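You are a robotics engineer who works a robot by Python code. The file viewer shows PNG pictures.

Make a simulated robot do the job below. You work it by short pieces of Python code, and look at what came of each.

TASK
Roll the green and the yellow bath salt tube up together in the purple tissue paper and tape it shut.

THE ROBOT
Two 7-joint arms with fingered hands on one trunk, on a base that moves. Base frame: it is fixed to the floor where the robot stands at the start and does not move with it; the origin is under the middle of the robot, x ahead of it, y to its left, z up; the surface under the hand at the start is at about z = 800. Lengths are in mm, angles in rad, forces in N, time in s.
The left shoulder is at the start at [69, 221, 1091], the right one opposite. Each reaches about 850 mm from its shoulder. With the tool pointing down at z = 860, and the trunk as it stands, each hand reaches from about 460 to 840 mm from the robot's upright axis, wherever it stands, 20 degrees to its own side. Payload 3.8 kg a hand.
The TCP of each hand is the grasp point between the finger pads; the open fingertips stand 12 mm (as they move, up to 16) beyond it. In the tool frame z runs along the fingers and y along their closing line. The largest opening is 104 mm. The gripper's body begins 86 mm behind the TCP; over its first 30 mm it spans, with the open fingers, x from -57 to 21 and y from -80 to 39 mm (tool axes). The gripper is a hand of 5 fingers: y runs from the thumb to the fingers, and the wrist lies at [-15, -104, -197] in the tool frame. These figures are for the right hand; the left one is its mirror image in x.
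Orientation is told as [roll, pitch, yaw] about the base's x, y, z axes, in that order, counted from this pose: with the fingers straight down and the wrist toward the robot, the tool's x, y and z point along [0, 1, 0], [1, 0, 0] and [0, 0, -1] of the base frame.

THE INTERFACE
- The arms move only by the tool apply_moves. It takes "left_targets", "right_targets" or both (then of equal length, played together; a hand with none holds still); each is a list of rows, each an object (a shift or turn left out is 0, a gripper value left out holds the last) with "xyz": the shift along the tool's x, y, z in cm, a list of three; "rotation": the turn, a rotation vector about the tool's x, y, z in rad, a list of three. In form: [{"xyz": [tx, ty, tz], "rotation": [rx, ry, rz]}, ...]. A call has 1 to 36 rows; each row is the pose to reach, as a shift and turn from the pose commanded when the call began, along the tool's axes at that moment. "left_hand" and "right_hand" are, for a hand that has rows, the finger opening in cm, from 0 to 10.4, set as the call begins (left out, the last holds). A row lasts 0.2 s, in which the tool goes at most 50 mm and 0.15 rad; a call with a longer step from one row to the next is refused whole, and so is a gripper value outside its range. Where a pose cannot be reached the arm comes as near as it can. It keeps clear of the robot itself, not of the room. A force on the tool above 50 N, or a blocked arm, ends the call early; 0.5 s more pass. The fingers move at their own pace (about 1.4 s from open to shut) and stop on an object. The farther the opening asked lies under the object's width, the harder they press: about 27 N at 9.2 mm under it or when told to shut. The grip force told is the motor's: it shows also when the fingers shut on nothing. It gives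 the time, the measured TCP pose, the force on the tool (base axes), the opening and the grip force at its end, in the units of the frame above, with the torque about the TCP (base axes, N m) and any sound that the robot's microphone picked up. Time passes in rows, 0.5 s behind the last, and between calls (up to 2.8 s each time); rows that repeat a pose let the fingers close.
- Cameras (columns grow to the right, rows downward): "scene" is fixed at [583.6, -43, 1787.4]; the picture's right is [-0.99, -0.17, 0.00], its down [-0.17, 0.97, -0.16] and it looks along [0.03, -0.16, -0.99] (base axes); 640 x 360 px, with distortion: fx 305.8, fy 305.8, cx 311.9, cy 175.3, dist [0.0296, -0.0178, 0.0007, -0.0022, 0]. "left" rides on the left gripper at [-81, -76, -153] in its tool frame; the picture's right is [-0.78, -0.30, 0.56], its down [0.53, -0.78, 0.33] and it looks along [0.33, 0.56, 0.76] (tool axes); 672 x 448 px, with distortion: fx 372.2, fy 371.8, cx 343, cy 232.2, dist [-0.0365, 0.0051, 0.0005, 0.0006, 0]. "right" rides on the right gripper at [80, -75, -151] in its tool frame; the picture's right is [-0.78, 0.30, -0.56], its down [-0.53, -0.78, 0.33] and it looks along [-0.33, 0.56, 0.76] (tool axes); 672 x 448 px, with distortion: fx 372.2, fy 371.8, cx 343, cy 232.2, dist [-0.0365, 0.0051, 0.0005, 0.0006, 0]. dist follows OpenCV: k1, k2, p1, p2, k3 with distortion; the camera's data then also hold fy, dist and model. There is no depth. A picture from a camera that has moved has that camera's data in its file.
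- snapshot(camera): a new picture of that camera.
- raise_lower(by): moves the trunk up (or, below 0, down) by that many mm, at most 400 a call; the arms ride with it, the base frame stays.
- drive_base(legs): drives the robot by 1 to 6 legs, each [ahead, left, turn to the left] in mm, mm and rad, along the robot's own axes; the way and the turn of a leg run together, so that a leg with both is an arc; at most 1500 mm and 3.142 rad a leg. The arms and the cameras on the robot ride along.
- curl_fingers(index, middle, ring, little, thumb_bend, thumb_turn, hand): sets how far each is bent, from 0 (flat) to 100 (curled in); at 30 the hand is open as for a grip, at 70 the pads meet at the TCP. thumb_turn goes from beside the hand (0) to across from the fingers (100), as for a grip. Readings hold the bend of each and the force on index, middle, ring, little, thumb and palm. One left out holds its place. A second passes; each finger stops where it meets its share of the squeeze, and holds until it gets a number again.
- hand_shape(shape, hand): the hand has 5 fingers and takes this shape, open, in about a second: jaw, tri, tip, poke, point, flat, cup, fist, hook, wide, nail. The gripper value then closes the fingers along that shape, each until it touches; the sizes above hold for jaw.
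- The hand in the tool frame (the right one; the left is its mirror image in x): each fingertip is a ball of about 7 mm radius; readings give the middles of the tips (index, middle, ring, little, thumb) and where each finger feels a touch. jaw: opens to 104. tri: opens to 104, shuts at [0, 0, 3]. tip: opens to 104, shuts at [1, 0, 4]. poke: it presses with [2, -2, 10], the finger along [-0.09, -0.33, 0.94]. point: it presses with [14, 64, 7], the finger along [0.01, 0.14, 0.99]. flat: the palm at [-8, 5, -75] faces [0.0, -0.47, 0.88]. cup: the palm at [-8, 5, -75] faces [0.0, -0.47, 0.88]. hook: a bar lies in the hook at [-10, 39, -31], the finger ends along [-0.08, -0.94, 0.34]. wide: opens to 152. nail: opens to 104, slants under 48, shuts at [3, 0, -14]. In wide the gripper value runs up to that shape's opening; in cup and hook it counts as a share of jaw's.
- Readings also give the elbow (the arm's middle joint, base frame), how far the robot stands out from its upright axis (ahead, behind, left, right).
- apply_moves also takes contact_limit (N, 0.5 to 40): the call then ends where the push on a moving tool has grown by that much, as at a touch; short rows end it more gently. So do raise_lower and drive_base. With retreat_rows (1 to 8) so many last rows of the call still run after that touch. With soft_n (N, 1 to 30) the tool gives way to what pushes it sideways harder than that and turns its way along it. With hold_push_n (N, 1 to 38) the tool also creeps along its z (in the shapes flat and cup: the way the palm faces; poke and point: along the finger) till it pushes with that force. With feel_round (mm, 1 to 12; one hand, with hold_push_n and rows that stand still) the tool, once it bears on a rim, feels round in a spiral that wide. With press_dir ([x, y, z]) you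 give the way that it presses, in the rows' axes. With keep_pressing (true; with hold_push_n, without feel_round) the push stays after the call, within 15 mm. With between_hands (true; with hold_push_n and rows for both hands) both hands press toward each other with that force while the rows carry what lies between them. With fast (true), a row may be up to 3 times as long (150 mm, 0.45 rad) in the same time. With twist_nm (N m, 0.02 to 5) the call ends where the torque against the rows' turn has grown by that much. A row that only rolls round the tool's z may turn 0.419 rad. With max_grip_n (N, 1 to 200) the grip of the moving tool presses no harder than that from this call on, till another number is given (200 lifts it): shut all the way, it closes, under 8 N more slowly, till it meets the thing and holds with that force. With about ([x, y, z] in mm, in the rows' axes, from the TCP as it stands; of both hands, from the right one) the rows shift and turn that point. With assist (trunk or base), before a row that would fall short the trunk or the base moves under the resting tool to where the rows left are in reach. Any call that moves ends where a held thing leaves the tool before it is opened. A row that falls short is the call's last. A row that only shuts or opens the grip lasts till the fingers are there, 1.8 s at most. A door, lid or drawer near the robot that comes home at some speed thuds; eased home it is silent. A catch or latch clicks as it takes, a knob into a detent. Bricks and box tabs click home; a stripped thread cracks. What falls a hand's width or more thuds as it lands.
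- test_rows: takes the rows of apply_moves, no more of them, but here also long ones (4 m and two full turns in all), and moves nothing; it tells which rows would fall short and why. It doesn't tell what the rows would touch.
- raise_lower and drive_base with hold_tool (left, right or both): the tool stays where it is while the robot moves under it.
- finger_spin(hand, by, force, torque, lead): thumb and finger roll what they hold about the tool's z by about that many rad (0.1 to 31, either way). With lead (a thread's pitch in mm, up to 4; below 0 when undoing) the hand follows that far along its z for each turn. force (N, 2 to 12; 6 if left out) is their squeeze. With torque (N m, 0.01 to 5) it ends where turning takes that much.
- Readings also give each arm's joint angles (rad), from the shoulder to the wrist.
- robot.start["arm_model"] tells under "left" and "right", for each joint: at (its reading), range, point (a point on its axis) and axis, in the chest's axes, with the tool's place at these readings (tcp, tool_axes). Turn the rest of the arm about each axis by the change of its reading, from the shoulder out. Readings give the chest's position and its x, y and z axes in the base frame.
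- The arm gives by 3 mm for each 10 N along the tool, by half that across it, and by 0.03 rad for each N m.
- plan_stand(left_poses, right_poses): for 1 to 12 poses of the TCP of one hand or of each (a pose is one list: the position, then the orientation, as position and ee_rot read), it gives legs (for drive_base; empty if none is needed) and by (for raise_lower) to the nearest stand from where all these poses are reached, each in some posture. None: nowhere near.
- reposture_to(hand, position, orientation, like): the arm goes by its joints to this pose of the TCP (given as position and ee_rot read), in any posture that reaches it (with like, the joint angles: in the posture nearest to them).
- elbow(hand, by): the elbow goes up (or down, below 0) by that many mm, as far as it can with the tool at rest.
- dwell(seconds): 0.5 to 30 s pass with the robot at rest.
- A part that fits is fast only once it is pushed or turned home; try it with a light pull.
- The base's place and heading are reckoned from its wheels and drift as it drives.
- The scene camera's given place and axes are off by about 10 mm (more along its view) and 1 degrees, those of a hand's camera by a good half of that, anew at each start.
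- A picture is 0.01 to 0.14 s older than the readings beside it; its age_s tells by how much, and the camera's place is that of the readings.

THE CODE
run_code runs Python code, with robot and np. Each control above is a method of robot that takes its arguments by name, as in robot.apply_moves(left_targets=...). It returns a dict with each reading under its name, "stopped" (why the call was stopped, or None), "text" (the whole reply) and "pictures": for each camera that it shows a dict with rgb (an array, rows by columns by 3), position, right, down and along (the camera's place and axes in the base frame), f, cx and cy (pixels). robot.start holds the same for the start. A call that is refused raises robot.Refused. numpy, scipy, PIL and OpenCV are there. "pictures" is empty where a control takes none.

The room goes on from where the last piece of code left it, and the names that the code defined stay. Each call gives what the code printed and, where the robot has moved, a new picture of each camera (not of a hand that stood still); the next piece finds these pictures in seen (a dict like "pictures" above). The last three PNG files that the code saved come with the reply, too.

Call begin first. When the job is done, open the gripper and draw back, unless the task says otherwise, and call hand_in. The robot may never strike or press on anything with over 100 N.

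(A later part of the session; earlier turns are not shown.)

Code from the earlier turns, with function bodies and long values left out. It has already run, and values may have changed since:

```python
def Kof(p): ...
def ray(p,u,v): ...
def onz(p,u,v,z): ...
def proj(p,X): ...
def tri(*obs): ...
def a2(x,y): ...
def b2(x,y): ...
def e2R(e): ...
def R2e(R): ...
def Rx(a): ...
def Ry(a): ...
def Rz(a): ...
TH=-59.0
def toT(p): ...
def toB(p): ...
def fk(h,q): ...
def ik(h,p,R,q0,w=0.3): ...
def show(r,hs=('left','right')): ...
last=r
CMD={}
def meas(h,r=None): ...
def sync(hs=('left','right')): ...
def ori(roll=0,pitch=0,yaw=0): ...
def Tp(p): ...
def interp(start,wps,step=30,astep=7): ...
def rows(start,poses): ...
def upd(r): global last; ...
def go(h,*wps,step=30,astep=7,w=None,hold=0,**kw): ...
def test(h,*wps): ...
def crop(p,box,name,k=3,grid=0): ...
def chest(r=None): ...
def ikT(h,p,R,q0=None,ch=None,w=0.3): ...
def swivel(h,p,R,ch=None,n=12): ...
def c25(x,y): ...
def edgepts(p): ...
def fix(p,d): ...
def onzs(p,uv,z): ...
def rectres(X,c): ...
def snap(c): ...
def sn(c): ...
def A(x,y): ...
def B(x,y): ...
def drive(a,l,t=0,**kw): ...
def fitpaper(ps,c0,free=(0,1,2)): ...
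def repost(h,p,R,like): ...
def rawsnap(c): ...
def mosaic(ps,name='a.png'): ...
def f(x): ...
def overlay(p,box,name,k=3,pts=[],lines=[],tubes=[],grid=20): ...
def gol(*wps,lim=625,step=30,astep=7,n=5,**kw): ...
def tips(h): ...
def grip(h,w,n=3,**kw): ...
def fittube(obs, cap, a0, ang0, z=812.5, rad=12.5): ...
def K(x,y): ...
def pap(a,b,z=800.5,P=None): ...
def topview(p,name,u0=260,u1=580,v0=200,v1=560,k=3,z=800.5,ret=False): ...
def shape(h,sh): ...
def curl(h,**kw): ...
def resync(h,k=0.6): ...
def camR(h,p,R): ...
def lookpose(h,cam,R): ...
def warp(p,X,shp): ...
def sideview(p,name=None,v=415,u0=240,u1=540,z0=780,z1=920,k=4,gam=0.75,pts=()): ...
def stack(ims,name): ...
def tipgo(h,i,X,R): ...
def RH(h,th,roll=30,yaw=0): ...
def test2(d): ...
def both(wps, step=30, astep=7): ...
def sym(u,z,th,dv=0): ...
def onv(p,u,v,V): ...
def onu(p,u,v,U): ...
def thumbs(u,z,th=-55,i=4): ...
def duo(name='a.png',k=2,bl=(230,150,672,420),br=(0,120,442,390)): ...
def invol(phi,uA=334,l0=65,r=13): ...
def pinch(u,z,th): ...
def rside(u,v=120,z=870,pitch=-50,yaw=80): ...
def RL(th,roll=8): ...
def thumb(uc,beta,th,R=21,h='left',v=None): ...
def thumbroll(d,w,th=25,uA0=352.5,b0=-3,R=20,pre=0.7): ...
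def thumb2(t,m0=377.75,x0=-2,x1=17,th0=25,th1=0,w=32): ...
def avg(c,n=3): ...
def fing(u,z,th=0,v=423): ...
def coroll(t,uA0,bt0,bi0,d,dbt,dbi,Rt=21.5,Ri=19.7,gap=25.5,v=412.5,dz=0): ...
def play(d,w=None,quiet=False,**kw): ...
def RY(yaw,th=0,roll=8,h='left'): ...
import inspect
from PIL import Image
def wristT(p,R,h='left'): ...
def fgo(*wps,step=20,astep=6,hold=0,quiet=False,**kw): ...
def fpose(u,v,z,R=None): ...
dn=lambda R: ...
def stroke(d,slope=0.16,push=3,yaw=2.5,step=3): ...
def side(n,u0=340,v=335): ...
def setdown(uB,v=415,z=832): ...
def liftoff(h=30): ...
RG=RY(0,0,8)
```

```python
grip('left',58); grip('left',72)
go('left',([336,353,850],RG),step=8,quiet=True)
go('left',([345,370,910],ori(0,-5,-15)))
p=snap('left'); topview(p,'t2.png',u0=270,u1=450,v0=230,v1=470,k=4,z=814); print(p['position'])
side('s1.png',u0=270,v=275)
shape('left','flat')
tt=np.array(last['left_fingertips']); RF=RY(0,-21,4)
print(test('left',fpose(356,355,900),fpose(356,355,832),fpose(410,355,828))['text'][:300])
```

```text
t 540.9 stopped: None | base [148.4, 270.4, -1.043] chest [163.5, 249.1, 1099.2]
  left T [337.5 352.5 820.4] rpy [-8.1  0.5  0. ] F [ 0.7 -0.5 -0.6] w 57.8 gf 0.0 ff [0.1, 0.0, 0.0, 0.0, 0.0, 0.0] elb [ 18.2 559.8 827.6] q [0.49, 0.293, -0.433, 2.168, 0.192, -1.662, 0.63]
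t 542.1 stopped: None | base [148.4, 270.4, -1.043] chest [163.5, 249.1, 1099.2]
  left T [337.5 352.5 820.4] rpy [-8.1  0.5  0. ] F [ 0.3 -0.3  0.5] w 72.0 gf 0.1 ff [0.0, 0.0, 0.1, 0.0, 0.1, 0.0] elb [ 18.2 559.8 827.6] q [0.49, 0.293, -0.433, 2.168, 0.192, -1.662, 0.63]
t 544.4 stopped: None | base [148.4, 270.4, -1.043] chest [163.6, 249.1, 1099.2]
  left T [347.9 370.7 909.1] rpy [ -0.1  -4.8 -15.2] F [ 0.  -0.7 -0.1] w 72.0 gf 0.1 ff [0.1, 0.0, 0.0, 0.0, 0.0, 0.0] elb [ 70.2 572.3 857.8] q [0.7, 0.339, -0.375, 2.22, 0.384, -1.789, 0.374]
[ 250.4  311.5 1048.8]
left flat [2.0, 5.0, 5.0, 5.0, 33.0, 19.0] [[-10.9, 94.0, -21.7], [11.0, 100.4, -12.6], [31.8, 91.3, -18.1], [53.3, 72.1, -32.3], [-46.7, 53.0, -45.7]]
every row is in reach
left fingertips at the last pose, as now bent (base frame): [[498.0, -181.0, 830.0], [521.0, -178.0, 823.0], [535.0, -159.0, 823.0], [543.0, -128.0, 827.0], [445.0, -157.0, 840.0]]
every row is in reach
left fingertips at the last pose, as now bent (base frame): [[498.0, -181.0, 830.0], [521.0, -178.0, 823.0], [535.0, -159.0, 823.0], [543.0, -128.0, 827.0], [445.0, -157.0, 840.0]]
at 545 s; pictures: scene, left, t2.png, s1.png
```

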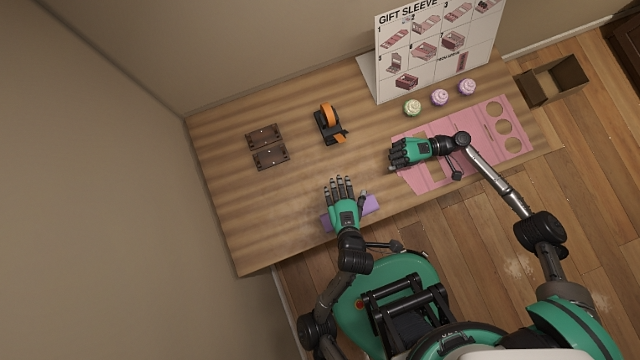

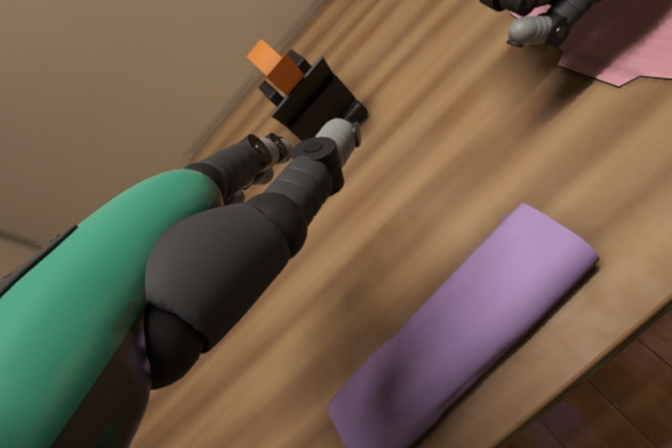

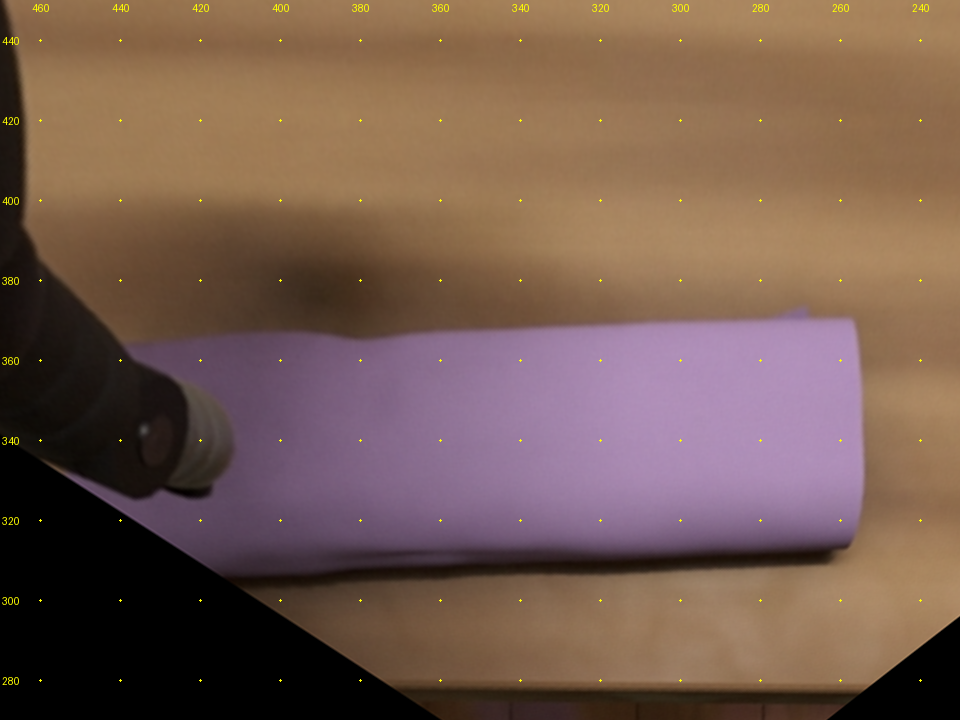

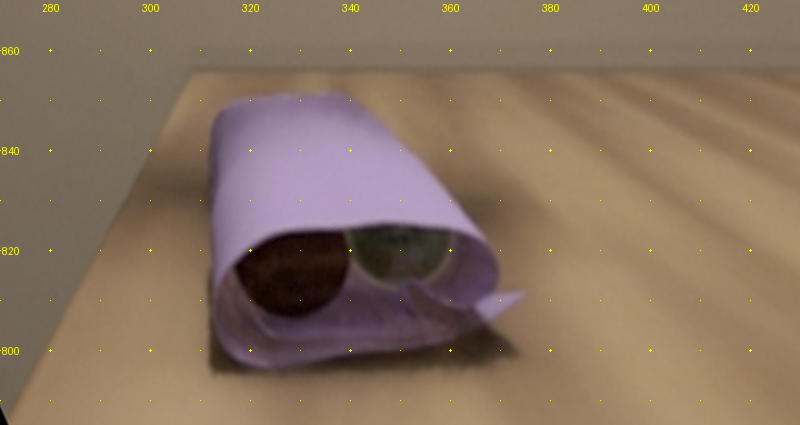

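```python
shape('left','flat')
tt=np.array(last['left_fingertips']); RF=RY(2,-21,4); print(np.round(tt@RF.T,1))
fgo(fpose(365,355,900),quiet=True)
setdown(350.5,v=355,z=832)
for i in range(2):
    stroke(28,slope=0.1,yaw=2,push=4)
    print(tips('left')[[0,2,3,4]].round(0).tolist())
    side('s%d.png'%i,u0=290,v=275)
```

```text
left flat [0.0, 0.0, 1.0, 4.0, 32.0, 0.0] [[-11.2, 95.7, -24.4], [10.6, 105.8, -19.3], [32.7, 96.5, -23.9], [54.0, 72.3, -31.5], [-40.4, 55.9, -46.6]]
[[ 80.6  -6.7  57.7]
 [ 91.7  15.1  55.2]
 [ 81.1  37.1  54.7]
 [ 55.6  58.   51.7]
 [ 35.8 -35.8  66.1]]
TXT ["stopped in row 6 (left hand): the force on the tool changed by as much as was asked; the commanded pose now lies on the row's line, as far along as the tool got"]
down [0.4, 0.2, 1.4] [[359.0, 333.0, 835.0], [360.0, 376.0, 832.0], [335.0, 399.0, 836.0], [314.0, 304.0, 843.0]]
t 553.7 stopped: None | base [148.4, 270.4, -1.043] chest [163.4, 249.2, 1098.6]
  left T [305.1 338.5 773.9] rpy [ -3.8 -21.    2.1] F [0.8 1.1 5.5] w 96.1 gf 0.1 ff [0.1, 0.0, 0.0, 0.0, 0.0, 0.1] elb [-66.4 599.6 823.1] q [0.192, 0.457, -0.682, 2.295, -0.384, -1.258, 0.913]
[[386.0, 331.0, 832.0], [387.0, 375.0, 829.0], [363.0, 398.0, 834.0], [341.0, 303.0, 840.0]]
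t 556.2 stopped: None | base [148.4, 270.4, -1.043] chest [163.6, 249.0, 1098.5]
  left T [332.9 340.8 772.7] rpy [ -3.9 -20.6   2. ] F [-0.1  1.2  2. ] w 96.1 gf 0.1 ff [0.1, 0.1, 0.0, 0.1, 0.1, 0.0] elb [-50.  595.7 821.6] q [0.26, 0.429, -0.654, 2.218, -0.319, -1.237, 0.881]
[[414.0, 333.0, 831.0], [416.0, 377.0, 828.0], [388.0, 400.0, 829.0], [369.0, 305.0, 838.0]]
at 556 s; pictures: scene, left, s0.png, s1.png
```

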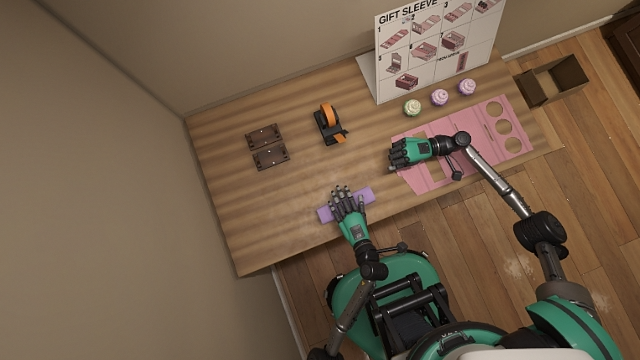

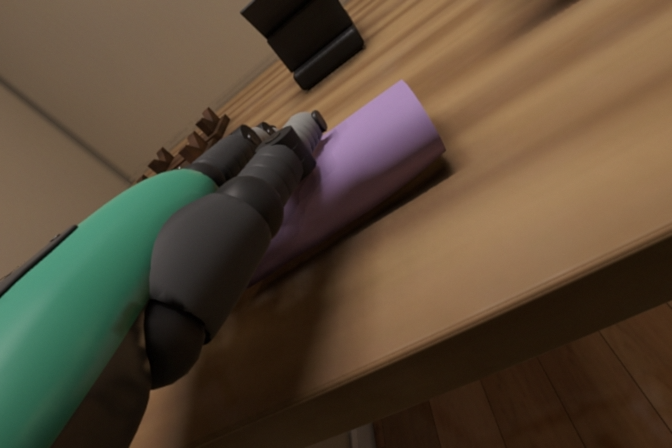

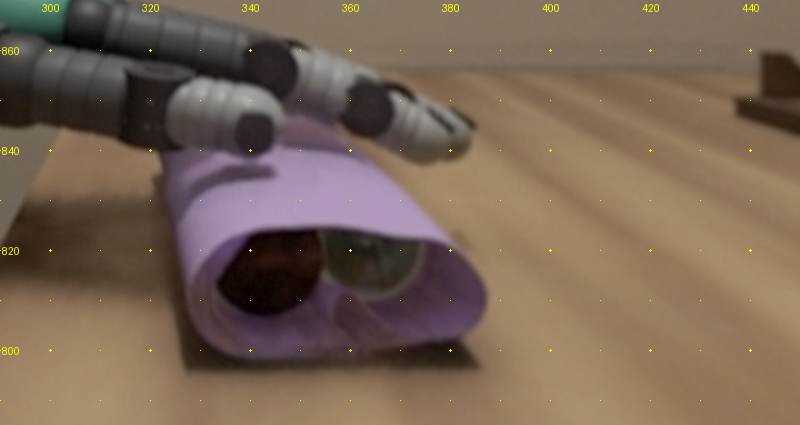

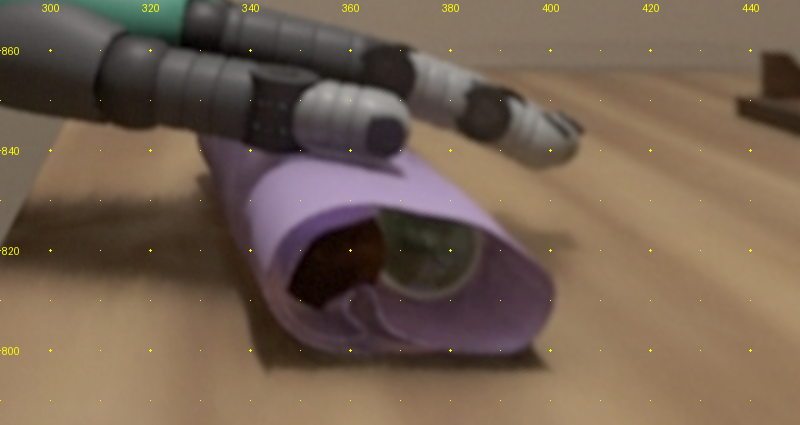

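```python
liftoff(14)
side('s2.png',u0=310,v=275)
setdown(377,v=356,z=832)
for i in range(2):
    stroke(28,slope=0.1,yaw=2,push=4)
    print(tips('left')[[0,2,3,4]].round(0).tolist())
    side('s%d.png'%i,u0=310,v=275)
```

```text
down [0.5, 0.1, 2.4] [[387.0, 334.0, 833.0], [389.0, 377.0, 830.0], [362.0, 401.0, 832.0], [341.0, 306.0, 840.0]]
t 564.7 stopped: None | base [148.4, 270.4, -1.043] chest [163.4, 249.1, 1098.5]
  left T [331.1 341.1 773. ] rpy [ -4.  -21.4   2.2] F [-0.9 -0.7  3.9] w 96.1 gf 0.0 ff [0.0, 0.0, 0.0, 0.2, 0.0, 0.0] elb [-54.5 593.1 819.5] q [0.237, 0.426, -0.648, 2.227, -0.34, -1.222, 0.881]
[[412.0, 334.0, 832.0], [411.0, 379.0, 827.0], [389.0, 401.0, 832.0], [367.0, 305.0, 839.0]]
t 567.3 stopped: None | base [148.4, 270.4, -1.043] chest [163.5, 249.1, 1098.5]
  left T [360.2 343.  773.6] rpy [ -4.  -21.4   2.1] F [0.9 0.7 3.5] w 96.1 gf 0.1 ff [0.0, 0.0, 0.1, 0.0, 0.0, 0.0] elb [-31.1 584.4 819.2] q [0.309, 0.398, -0.625, 2.143, -0.286, -1.199, 0.852]
[[441.0, 335.0, 832.0], [442.0, 380.0, 830.0], [416.0, 402.0, 830.0], [396.0, 307.0, 840.0]]
at 567 s; pictures: scene, left, s2.png, s0.png, s1.png
```

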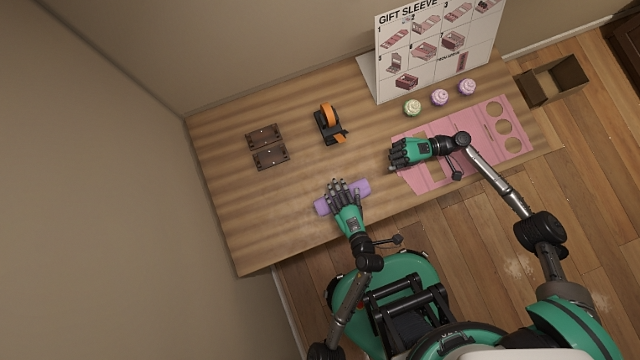

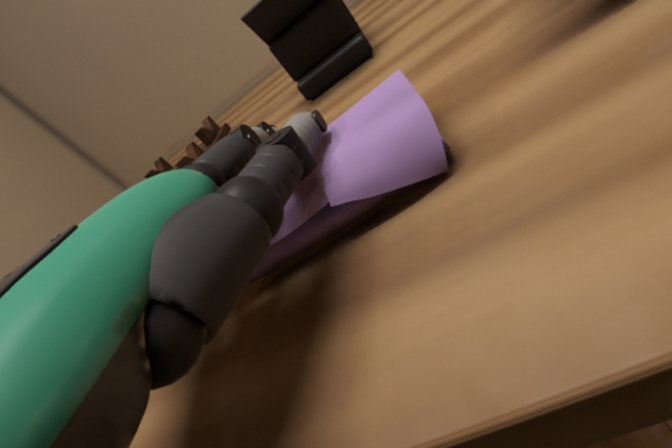

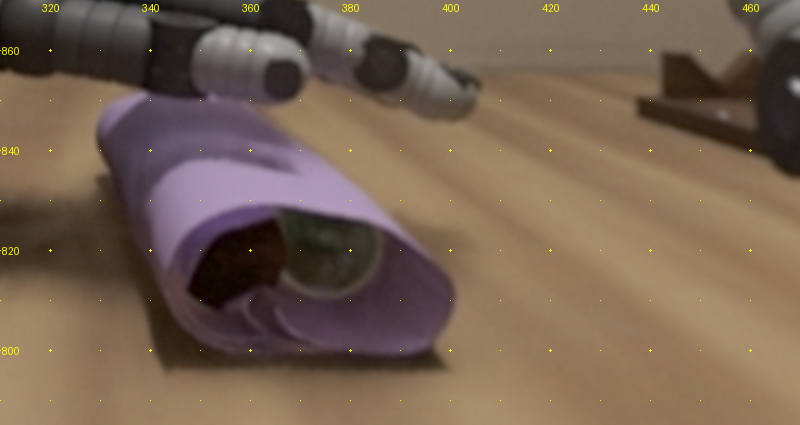

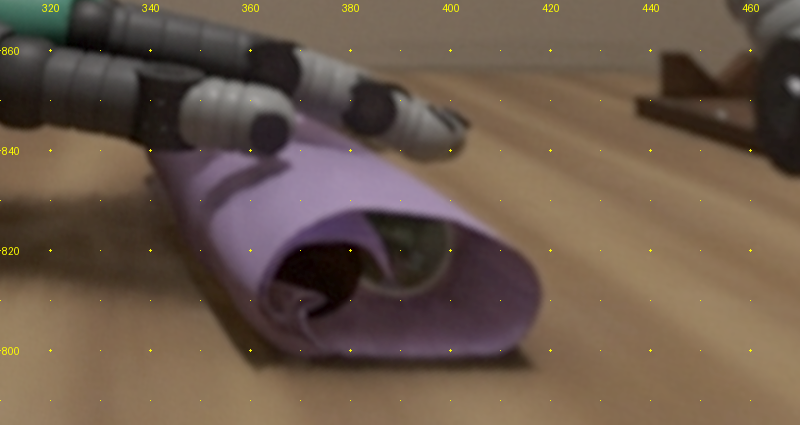

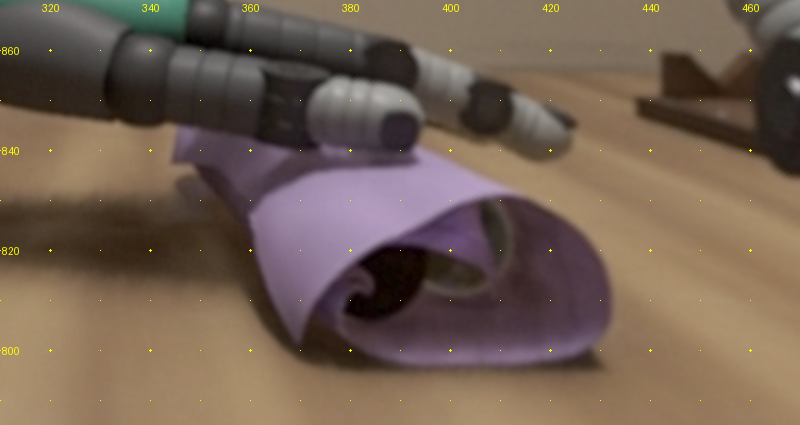

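```python
liftoff(14)
side('s2.png',u0=320,v=275)
p,R=CMD['left']
fgo((p+[0,0,50],R),quiet=True)
gol(([400,440,915],ori(0,-15,-30)))
p=snap('left'); topview(p,'t2.png',u0=310,u1=490,v0=230,v1=470,k=4,z=820); print(p['position'])
```

```text
elbow tucked [-28.9 538.4 805.9]
t 572.3 stopped: None | base [148.4, 270.4, -1.043] chest [163.8, 248.9, 1098.7]
  left T [400.5 441.5 911.5] rpy [ -0.5 -14.9 -30.2] F [ 0.2 -0.4  0.4] w 96.1 gf 0.1 ff [0.0, 0.0, 0.0, 0.0, 0.0, 0.0] elb [ 40.6 625.4 867.4] q [0.611, 0.513, -0.108, 2.07, 0.798, -1.421, -0.045]
[ 272.4  422.8 1034.1]
at 572 s; pictures: scene, left, s2.png, t2.png
```

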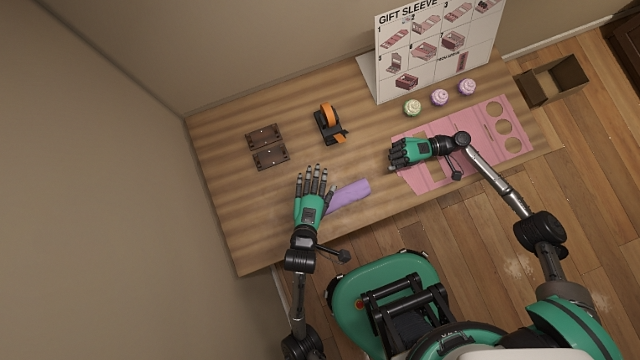

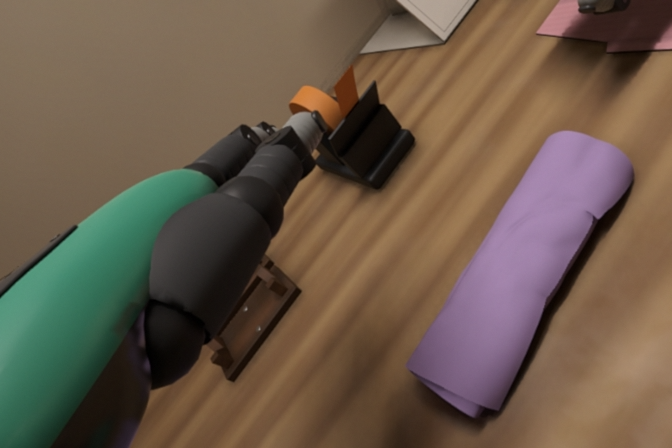

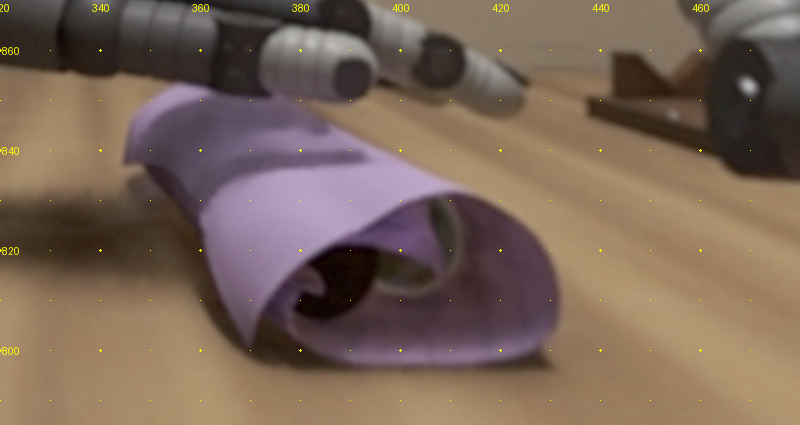

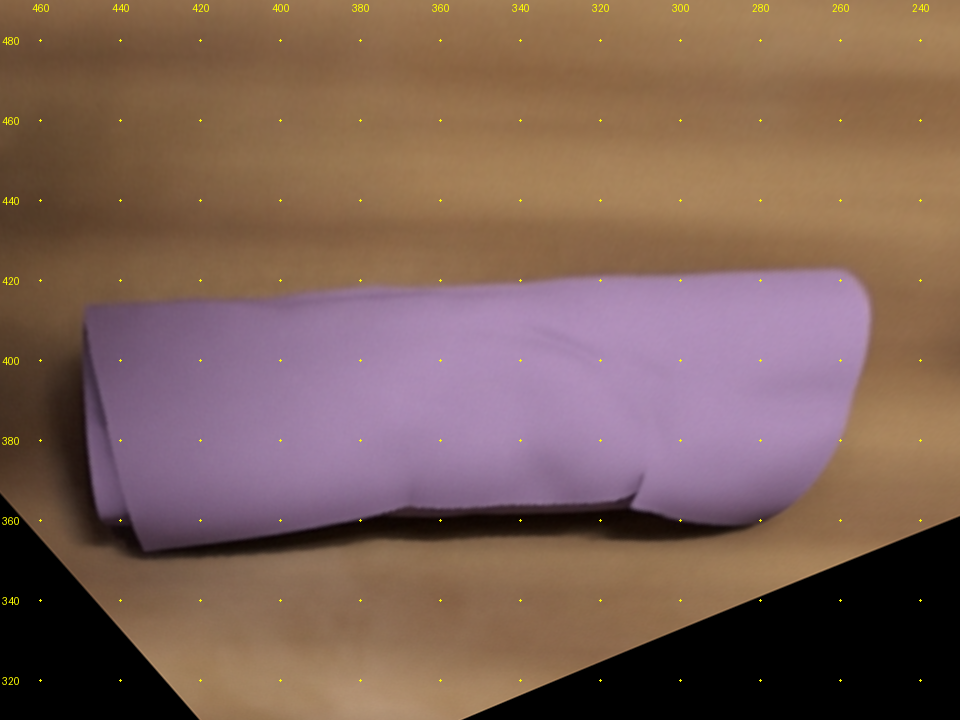

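```python
RF=RY(3,-21,4)
gol(fpose(415,360,900))
setdown(404,v=357,z=834)
for i in range(2):
    stroke(23,slope=0.1,yaw=3,push=4)
    print(tips('left')[[0,2,3,4]].round(0).tolist())
side('s0.png',u0=330,v=275)
liftoff(14)
side('s1.png',u0=330,v=275)
```

```text
elbow tucked [ 50.1 551.9 839. ]
t 574.8 stopped: None | base [148.4, 270.4, -1.043] chest [163.7, 248.9, 1098.7]
  left T [333.9 343.  840.9] rpy [ -4.4 -20.5   3. ] F [-0.3  0.7  0.3] w 96.1 gf 0.0 ff [0.0, 0.0, 0.0, 0.1, 0.0, 0.0] elb [-43.4 537.  803.6] q [0.257, 0.218, -0.52, 2.332, -0.298, -1.395, 0.611]
down [-0.1, -0.7, 0.6] [[410.0, 335.0, 835.0], [410.0, 380.0, 832.0], [386.0, 402.0, 834.0], [365.0, 306.0, 843.0]]
t 579.5 stopped: None | base [148.4, 270.4, -1.043] chest [163.5, 249.1, 1098.7]
  left T [353.9 341.8 773.4] rpy [ -4.4 -21.    2.8] F [0.1 0.5 3.8] w 96.1 gf 0.0 ff [0.0, 0.1, 0.1, 0.0, 0.0, 0.0] elb [-64.6 541.4 803.8] q [0.192, 0.239, -0.524, 2.161, -0.351, -1.168, 0.693]
[[435.0, 336.0, 834.0], [435.0, 379.0, 827.0], [411.0, 402.0, 831.0], [390.0, 307.0, 840.0]]
t 581.7 stopped: None | base [148.4, 270.4, -1.043] chest [163.3, 249.2, 1098.7]
  left T [376.3 343.1 774. ] rpy [ -4.  -20.9   2.4] F [-0.  -0.6  4.4] w 96.1 gf 0.0 ff [0.1, 0.1, 0.0, 0.0, 0.0, 0.0] elb [-48.4 534.6 803. ] q [0.255, 0.223, -0.504, 2.093, -0.312, -1.152, 0.672]
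[[458.0, 336.0, 832.0], [459.0, 381.0, 832.0], [432.0, 403.0, 830.0], [413.0, 307.0, 840.0]]
at 584 s; pictures: scene, left, s0.png, s1.png
```

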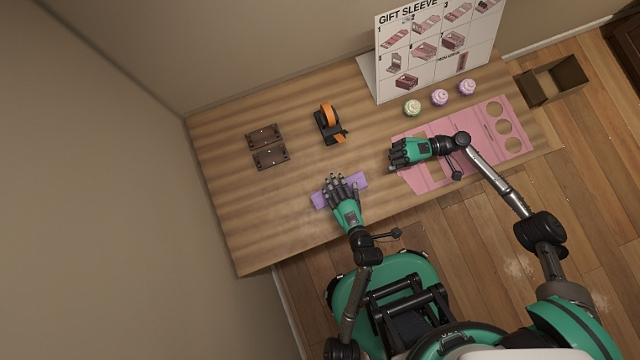

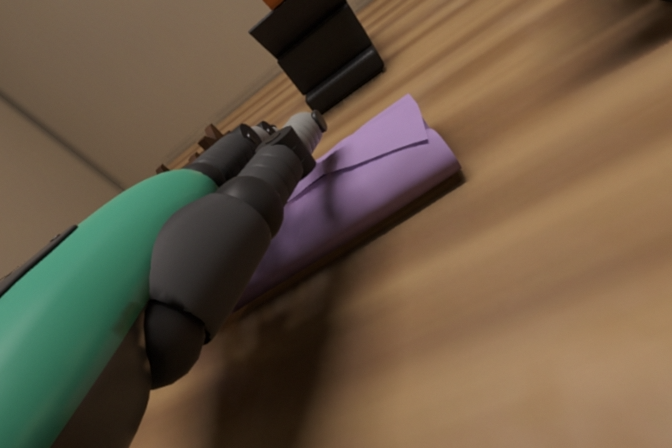

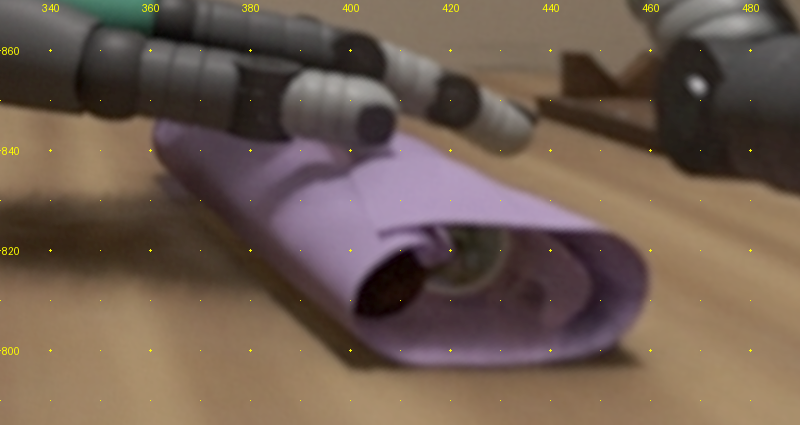

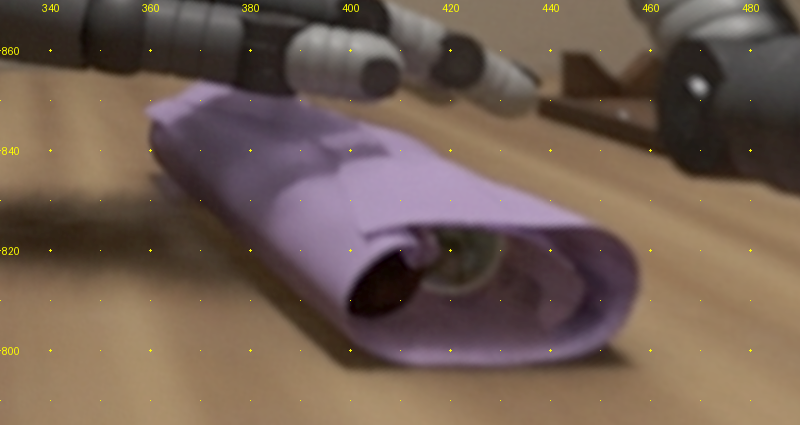

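```python
p,R=CMD['left']
fgo((p+[0,0,55],R),quiet=True)
gol(([440,440,915],ori(0,-10,-35)))
pL1=avg('left'); topview(pL1,'t2.png',u0=340,u1=520,v0=230,v1=470,k=4,z=830); print(pL1['position'])
topview(avg('scene'),'t.png',u0=340,u1=520,v0=230,v1=470,k=4,z=830)
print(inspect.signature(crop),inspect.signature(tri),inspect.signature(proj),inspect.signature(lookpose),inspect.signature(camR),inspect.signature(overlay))
```

```text
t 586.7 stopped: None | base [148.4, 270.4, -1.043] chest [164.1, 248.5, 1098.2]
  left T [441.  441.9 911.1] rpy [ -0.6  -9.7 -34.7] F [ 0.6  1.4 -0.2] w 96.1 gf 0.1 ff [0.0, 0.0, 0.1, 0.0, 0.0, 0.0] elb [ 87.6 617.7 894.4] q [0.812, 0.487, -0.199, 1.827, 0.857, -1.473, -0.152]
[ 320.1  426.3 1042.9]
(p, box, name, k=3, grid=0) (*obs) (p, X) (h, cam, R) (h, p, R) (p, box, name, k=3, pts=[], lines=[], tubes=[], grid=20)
at 587 s; pictures: scene, left, t2.png, t.png
```

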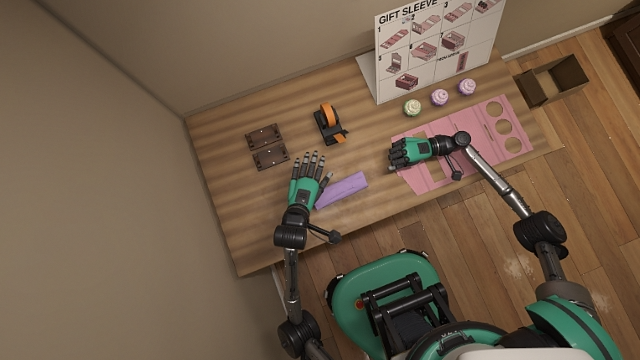

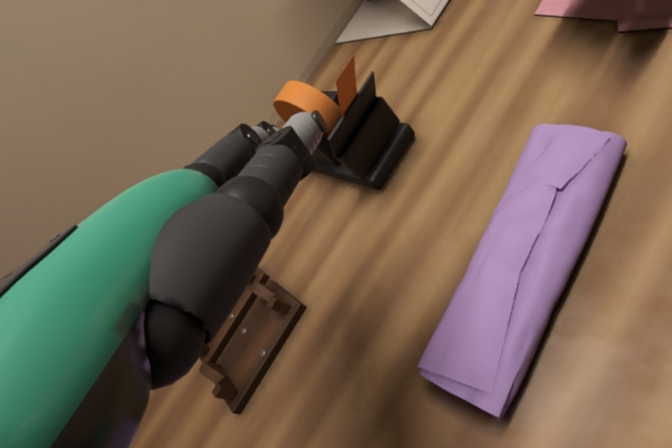

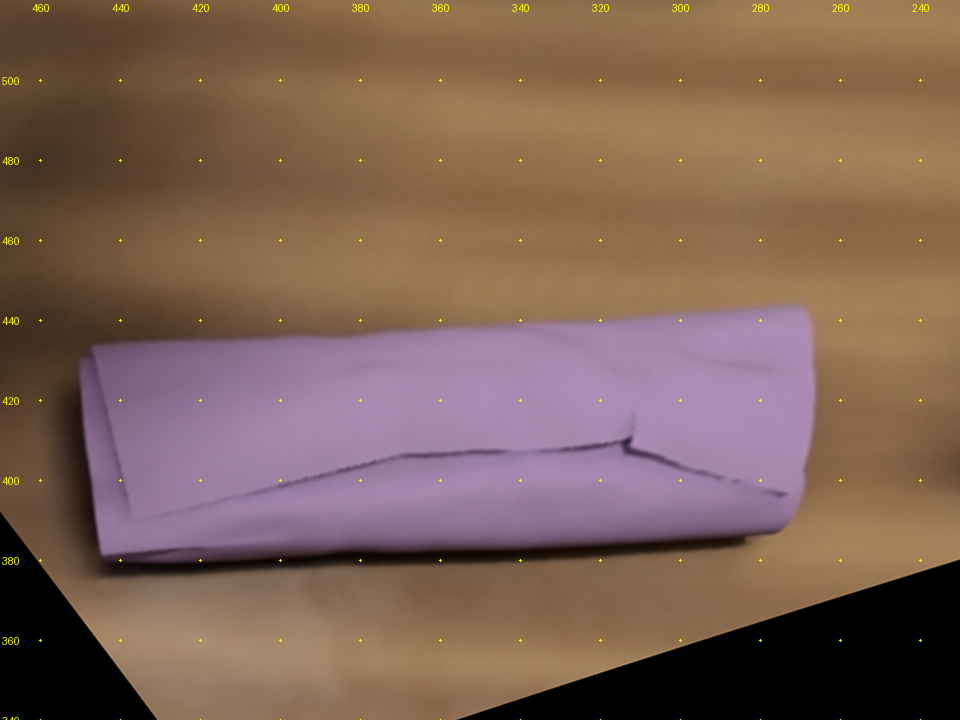

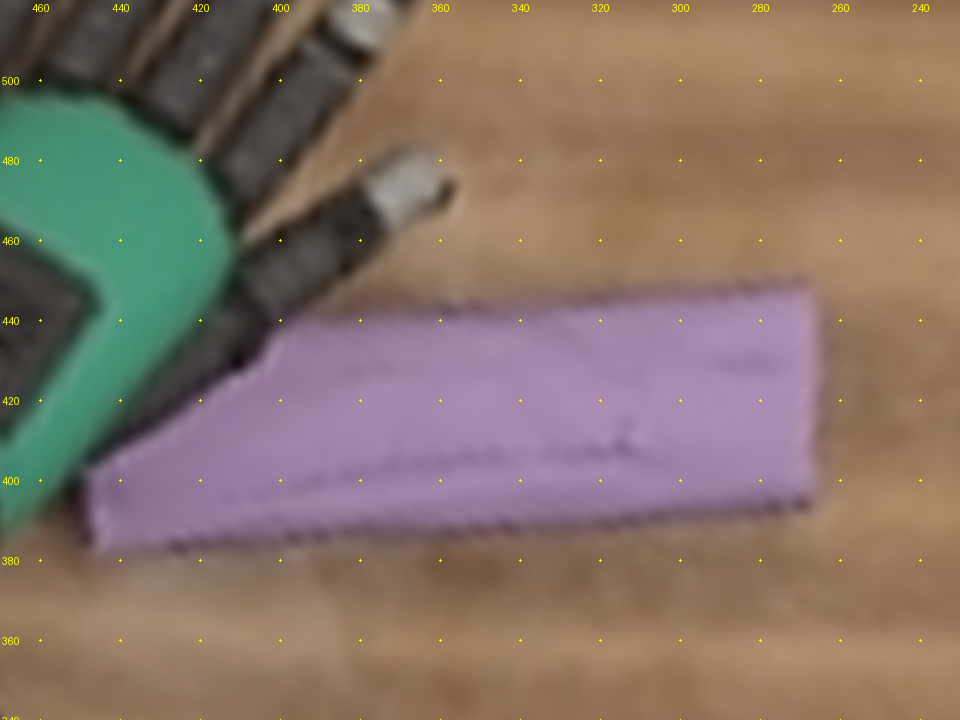

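```python
go('right',([420,180,930],ori(0,-45,60)))
shape('right','tip')
go('right',([480,215,950],ori(0,-40,50)))
pR1=avg('right')
go('right',([470,270,985],ori(0,-35,10)),w=50)
pR2=avg('right')
X0=np.array([549,310,922.])
from PIL import ImageDraw
def cr(p,X,name,r=45,k=8,pts=()):
    c=np.array(proj(p,X)).ravel()[:2]
    x0,y0=int(c[0]-r),int(c[1]-r)
    im=Image.fromarray(p['rgb']).crop((x0,y0,x0+2*r,y0+2*r)).resize((2*r*k,2*r*k),Image.BICUBIC)
    d=ImageDraw.Draw(im)
    for x in range((x0//10+1)*10,x0+2*r,10):
        d.text(((x-x0+.5)*k-8,0),str(x),fill='yellow')
        for y in range((y0//10+1)*10,y0+2*r,10):
            d.ellipse([(x-x0+.5)*k-1,(y-y0+.5)*k-1,(x-x0+.5)*k+1,(y-y0+.5)*k+1],fill='cyan')
    for y in range((y0//10+1)*10,y0+2*r,10): d.text((0,(y-y0+.5)*k-5),str(y),fill='yellow')
    for P in pts:
        c=np.array(proj(p,np.array(P,float))).ravel()
        d.ellipse([(c[0]-x0+.5)*k-3,(c[1]-y0+.5)*k-3,(c[0]-x0+.5)*k+3,(c[1]-y0+.5)*k+3],outline='lime')
    if name: im.save(name)
    return im
C0=[(569,300,898),(569,322,898),(529,299,947),(529,321,947)]
cr(pL1,X0,'a.png',pts=C0); cr(pR1,X0,'b.png',r=60,k=6,pts=C0); cr(pR2,X0,'c.png',r=60,k=6,pts=C0)
print(pR1['position'],pR2['position'])
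```

```text
t 587.9 stopped: None | base [148.4, 270.5, -1.043] chest [163.1, 246.7, 1098.4]
  right T [419.2 177.5 930.4] rpy [ -0.2 -45.1  59.9] F [-0.1 -0.4 -0.1] w 0.1 gf 0.0 ff [0.1, 0.1, 0.0, 0.0, 0.1, 0.0] elb [  45.9 -185.9  972.4] q [0.976, 0.983, -0.85, 1.806, 2.22, -0.473, -1.058]
right tip [33.0, 93.0, 96.0, 97.0, 33.0, 97.0] [[2.6, 54.6, 4.8], [-8.0, -4.1, -48.1], [-25.2, -8.3, -57.3], [-36.6, -8.4, -62.5], [2.7, -56.1, 3.0]]
t 590.0 stopped: None | base [148.4, 270.4, -1.043] chest [163.1, 249.0, 1099.8]
  right T [478.6 213.3 950.2] rpy [  0.4 -40.2  50. ] F [ 0.8 -0.6  0.2] w 99.9 gf 0.0 ff [0.1, 0.1, 0.0, 0.0, 0.0, 0.0] elb [ 100.6 -165.1 1031.5] q [1.433, 0.887, -1.299, 1.707, 1.73, -0.274, -0.377]
t 591.8 stopped: None | base [148.4, 270.4, -1.043] chest [164.2, 249.8, 1098.2]
  right T [468.7 267.8 985.7] rpy [  0.6 -34.9   9.4] F [ 0.6 -0.6  0.6] w 49.7 gf 0.0 ff [0.0, 0.0, 0.0, 0.0, 0.0, 0.1] elb [153.9 -67.2 978.1] q [1.309, 0.476, -1.086, 1.916, 0.159, -1.267, 1.063]
[ 301.6  138.2 1017.9] [ 292.   325.7 1068. ]
at 592 s; pictures: scene, right, a.png, b.png, c.png
```

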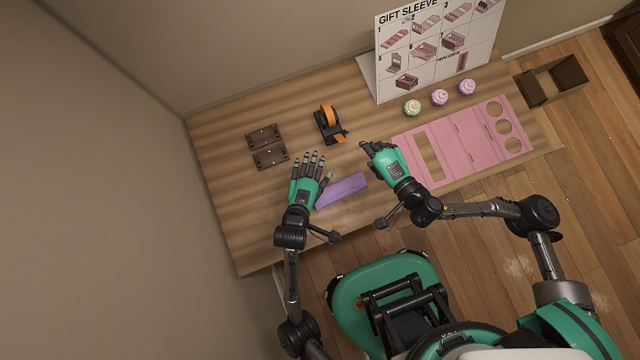

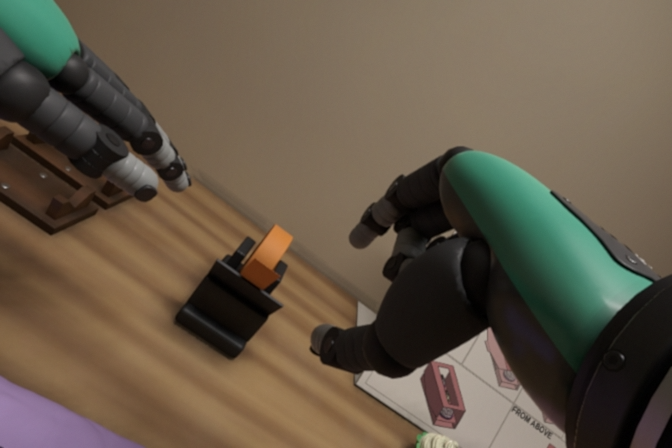

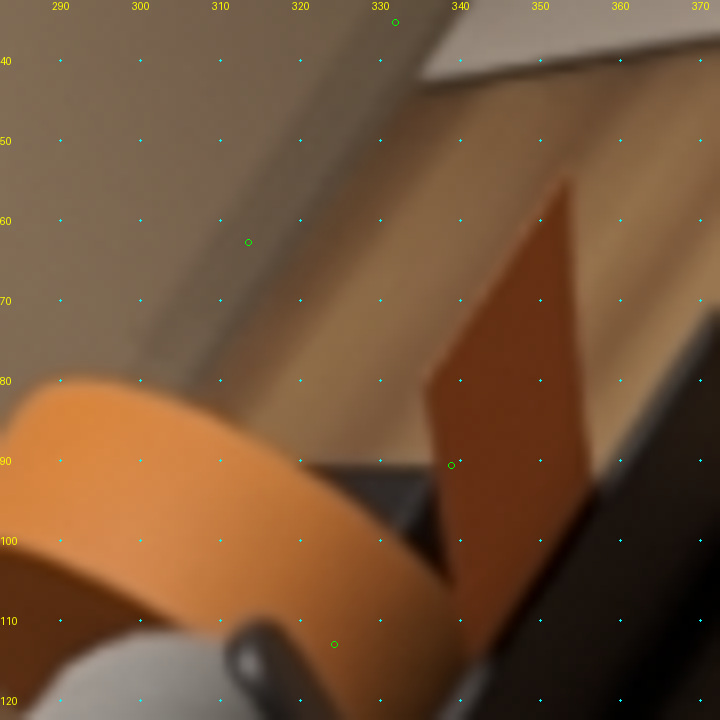

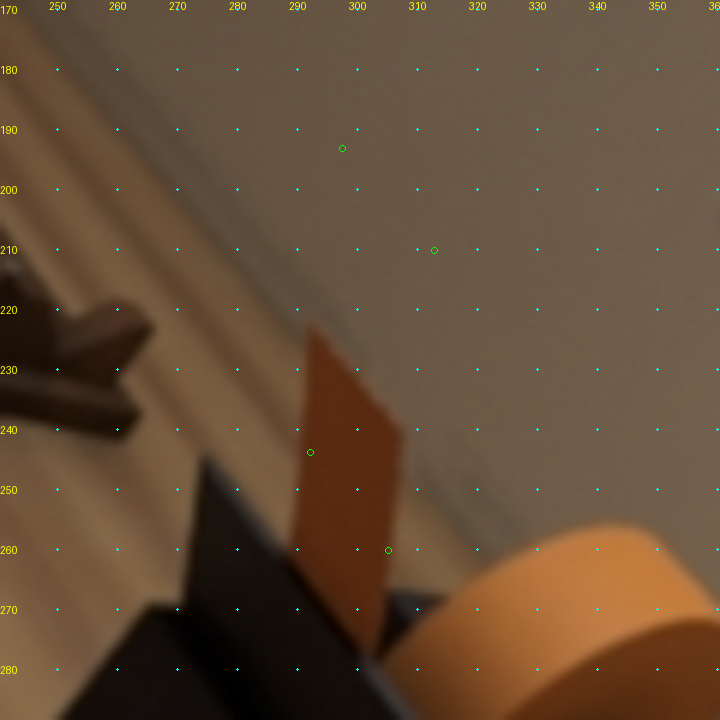

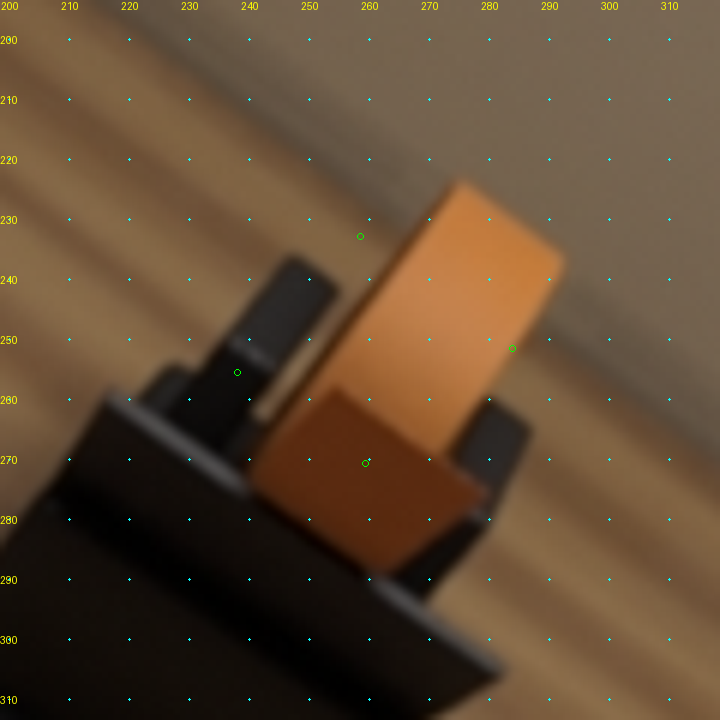

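```python
obs={'TL':[(335.5,80.7),(292.3,221.8),(254.3,257.7)],'TR':[(353.5,54.5),(307.7,240),(280,275.7)],'BL':[(341.5,115.5),(288.5,261),(239.5,273)],'BR':[(357,93),(302.5,279),(261.5,290)]}
from scipy.optimize import least_squares
def tri3(ps,px,X0=(540,300,900)):
    f=lambda X:np.concatenate([np.array(proj(p,X)).ravel()[:2]-np.array(q) for p,q in zip(ps,px)])
    s=least_squares(f,np.array(X0,float)); return s.x,s.fun
TC={}
for k,v in obs.items():
    X,res=tri3([pL1,pR1,pR2],v); TC[k]=X; print(k,X,res)
for nm,px in {'bladeL':[(288.5-14,244),(216.5,259)],}.items():
    print(nm,tri3([pR1,pR2],px))
print('bladeR',tri3([pL1,pR2],[(373,71),(283,305)]))
print(np.linalg.norm(TC['TL']-TC['BL']),np.linalg.norm(TC['TR']-TC['TL']))
```

```text
TL [536.7 313.1 924.1] [-0.4 -1.4 -0.4  1.  -1.3 -0.4]
TR [536.4 290.  924.2] [-0.8 -1.9 -0.5  1.3 -2.  -0.3]
BL [568.4 312.7 884.6] [-0.4 -0.9  0.   0.4 -1.   0. ]
BR [567.9 289.1 884.2] [-0.4 -1.3 -0.6  0.9 -1.  -0.6]
bladeL (array([564.3, 334.3, 886.1]), array([ 0.1, -0. , -0. ,  0. ]))
bladeR (array([570.3, 264.2, 881.5]), array([-1.1, -0.6, -0.7,  1.1]))
50.655020954332855 23.094819140052092
at 592 s; pictures: none, as the robot has not moved
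```

```python
gol(([400,480,925],ori(0,-12,-38)))
shape('left','poke')
print(tips('left'))
TE=(TC['TL']+TC['TR'])/2; TB=(TC['BL']+TC['BR'])/2
td=(TB-TE)/np.linalg.norm(TB-TE); print(td)
RT=ori(0,-38.5,0); print(RT[:,2])
grip('right',30)
ft=np.array(last['right_fingertips']); mid=(ft[0]+ft[4])/2; print(ft,mid)
def tpose(X,R): return (np.array(X)-R@np.array([1,0,3.5]),R)
go('right',tpose(TE-40*td,RT))
go('right',tpose(TE-12*td,RT),step=10)
pR3=avg('right'); pL3=avg('left')
cr(pR3,TE,'b.png',r=70,k=5,pts=list(TC.values())+list(tips('right')[[0,4]])); cr(pL3,TE,'a.png',r=60,k=6,pts=list(TC.values())+list(tips('right')[[0,4]]))
```

```text
elbow tucked [ 92.2 558.5 868.4]
t 593.6 stopped: None | base [148.4, 270.4, -1.043] chest [163.9, 249.8, 1098.7]
  left T [400.1 480.5 921.5] rpy [ -0.3 -12.  -37.5] F [0.1 0.5 0.3] w 96.1 gf 0.1 ff [0.0, 0.0, 0.0, 0.0, 0.1, 0.0] elb [ 65.9 575.6 855. ] q [0.677, 0.295, 0.127, 1.969, 0.798, -1.698, -0.389]
left poke [69.0, 90.0, 93.0, 91.0, 100.0, 95.0] [[-2.0, 5.1, 3.7], [9.1, -2.4, -43.1], [25.8, -6.9, -52.5], [39.1, -8.7, -54.7], [-10.0, 0.8, -37.5]]
[[403.6 475.4 918.8]
 [397.1 494.8 963. ]
 [402.3 511.9 971.2]
 [408.7 523.8 972.9]
 [388.7 477.  958.3]]
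[ 0.6 -0.  -0.8]
[ 0.6  0.  -0.8]
!! off by 1784.4411313761225 169.6971653211989
t 596.0 stopped: None | base [148.4, 270.4, -1.043] chest [163.9, 249.7, 1098.7]
  right T [-263.6  982.2 -477.5] rpy [151.9   6.6 128.8] F [-0.2  0.1  0.6] w 28.6 gf 0.1 ff [0.1, 0.0, 0.1, 0.0, 0.0, 0.0] elb [-168.5  626.9 -756.5] q [1.309, 0.478, -1.087, 1.915, 0.159, -1.264, 1.061]
[[ -0.5  23.    4.1]
 [ -8.9  -4.1 -47.1]
 [-24.9  -6.7 -56. ]
 [-36.3  -7.8 -62.2]
 [  0.  -22.5   3.2]] [-0.2  0.2  3.6]
Traceback (most recent call last):
  File "code115", line 10, in <module>
    go('right',tpose(TE-40*td,RT))
    ~~^^^^^^^^^^^^^^^^^^^^^^^^^^^^
  File "code5", line 54, in go
    return play({h:ps},None if w is None else {h:w},**kw)
  File "code83", line 11, in play
    assert wr[1]<640 and cam[1]<690,('wall',h,wr,cam)
           ^^^^^^^^^^^^^^^^^^^^^^^^
AssertionError: ('wall', 'right', array([-117.5,  928.6, -627.5]), array([ -90.8,  996.8, -546.2]))
at 596 s; pictures: scene, right, left
```

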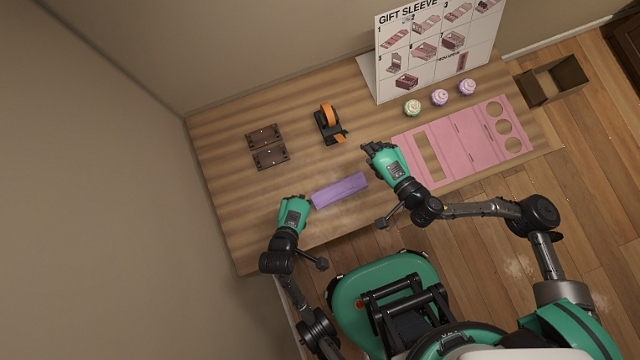

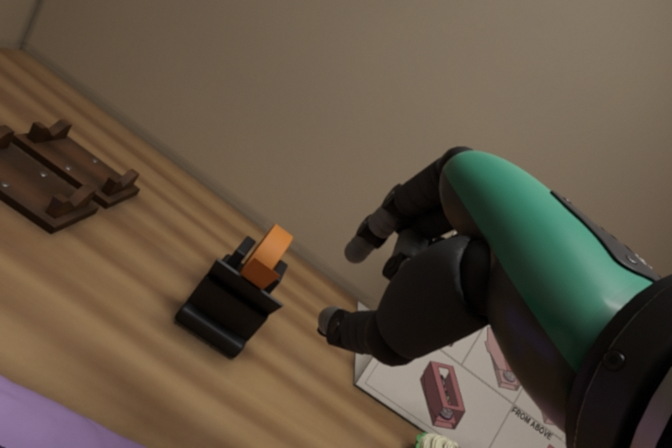

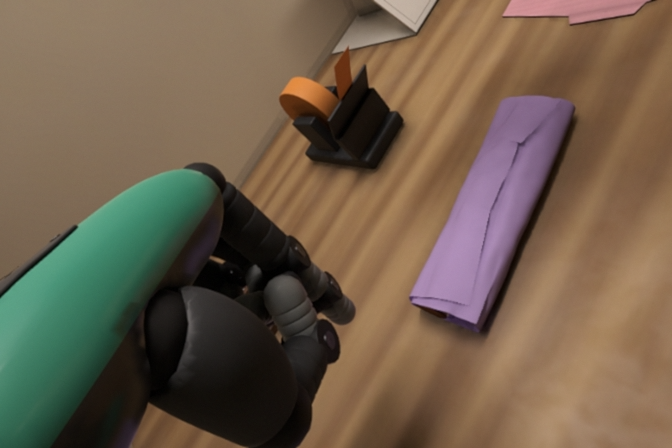

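```python
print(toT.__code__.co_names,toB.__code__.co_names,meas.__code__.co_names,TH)
a=TH if abs(TH)<7 else np.radians(TH)
Rz_=np.array([[np.cos(a),-np.sin(a),0],[np.sin(a),np.cos(a),0],[0,0,1]])
for M in (Rz_,Rz_.T):
    RT=M
    x=toT(np.array(last['right_position'])); print(x)
    if np.linalg.norm(x-[468.7,267.8,985.7])<5: good=M
RT=good
import types
used=set()
for n,f in list(globals().items()):
    if isinstance(f,types.FunctionType) and f.__code__.co_filename.startswith('code') and int(f.__code__.co_filename[4:])<95:
        used|=set(f.__code__.co_names)
print([n for n in ['TB','TC','TE','tt','td','R','p','q','r','mid','ft','obs','side','stroke','cr','dn','X0','C0','RF','RG','a','M','x','v','k','w','u','X','res','px','f','n','good','outs','ims','p0'] if n in used])
resync('right'); print(meas('right'),CMD['right'],meas('left')[0],CMD['left'][0])
```

```text
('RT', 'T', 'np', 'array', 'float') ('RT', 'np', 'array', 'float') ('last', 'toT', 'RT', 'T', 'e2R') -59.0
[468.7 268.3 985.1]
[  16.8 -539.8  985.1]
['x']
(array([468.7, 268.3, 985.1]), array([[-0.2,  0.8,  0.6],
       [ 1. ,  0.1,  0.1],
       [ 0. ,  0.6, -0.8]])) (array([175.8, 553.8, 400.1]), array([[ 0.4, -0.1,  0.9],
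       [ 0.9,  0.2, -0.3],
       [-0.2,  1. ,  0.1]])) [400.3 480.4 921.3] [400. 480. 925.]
at 596 s; pictures: none, as the robot has not moved
```

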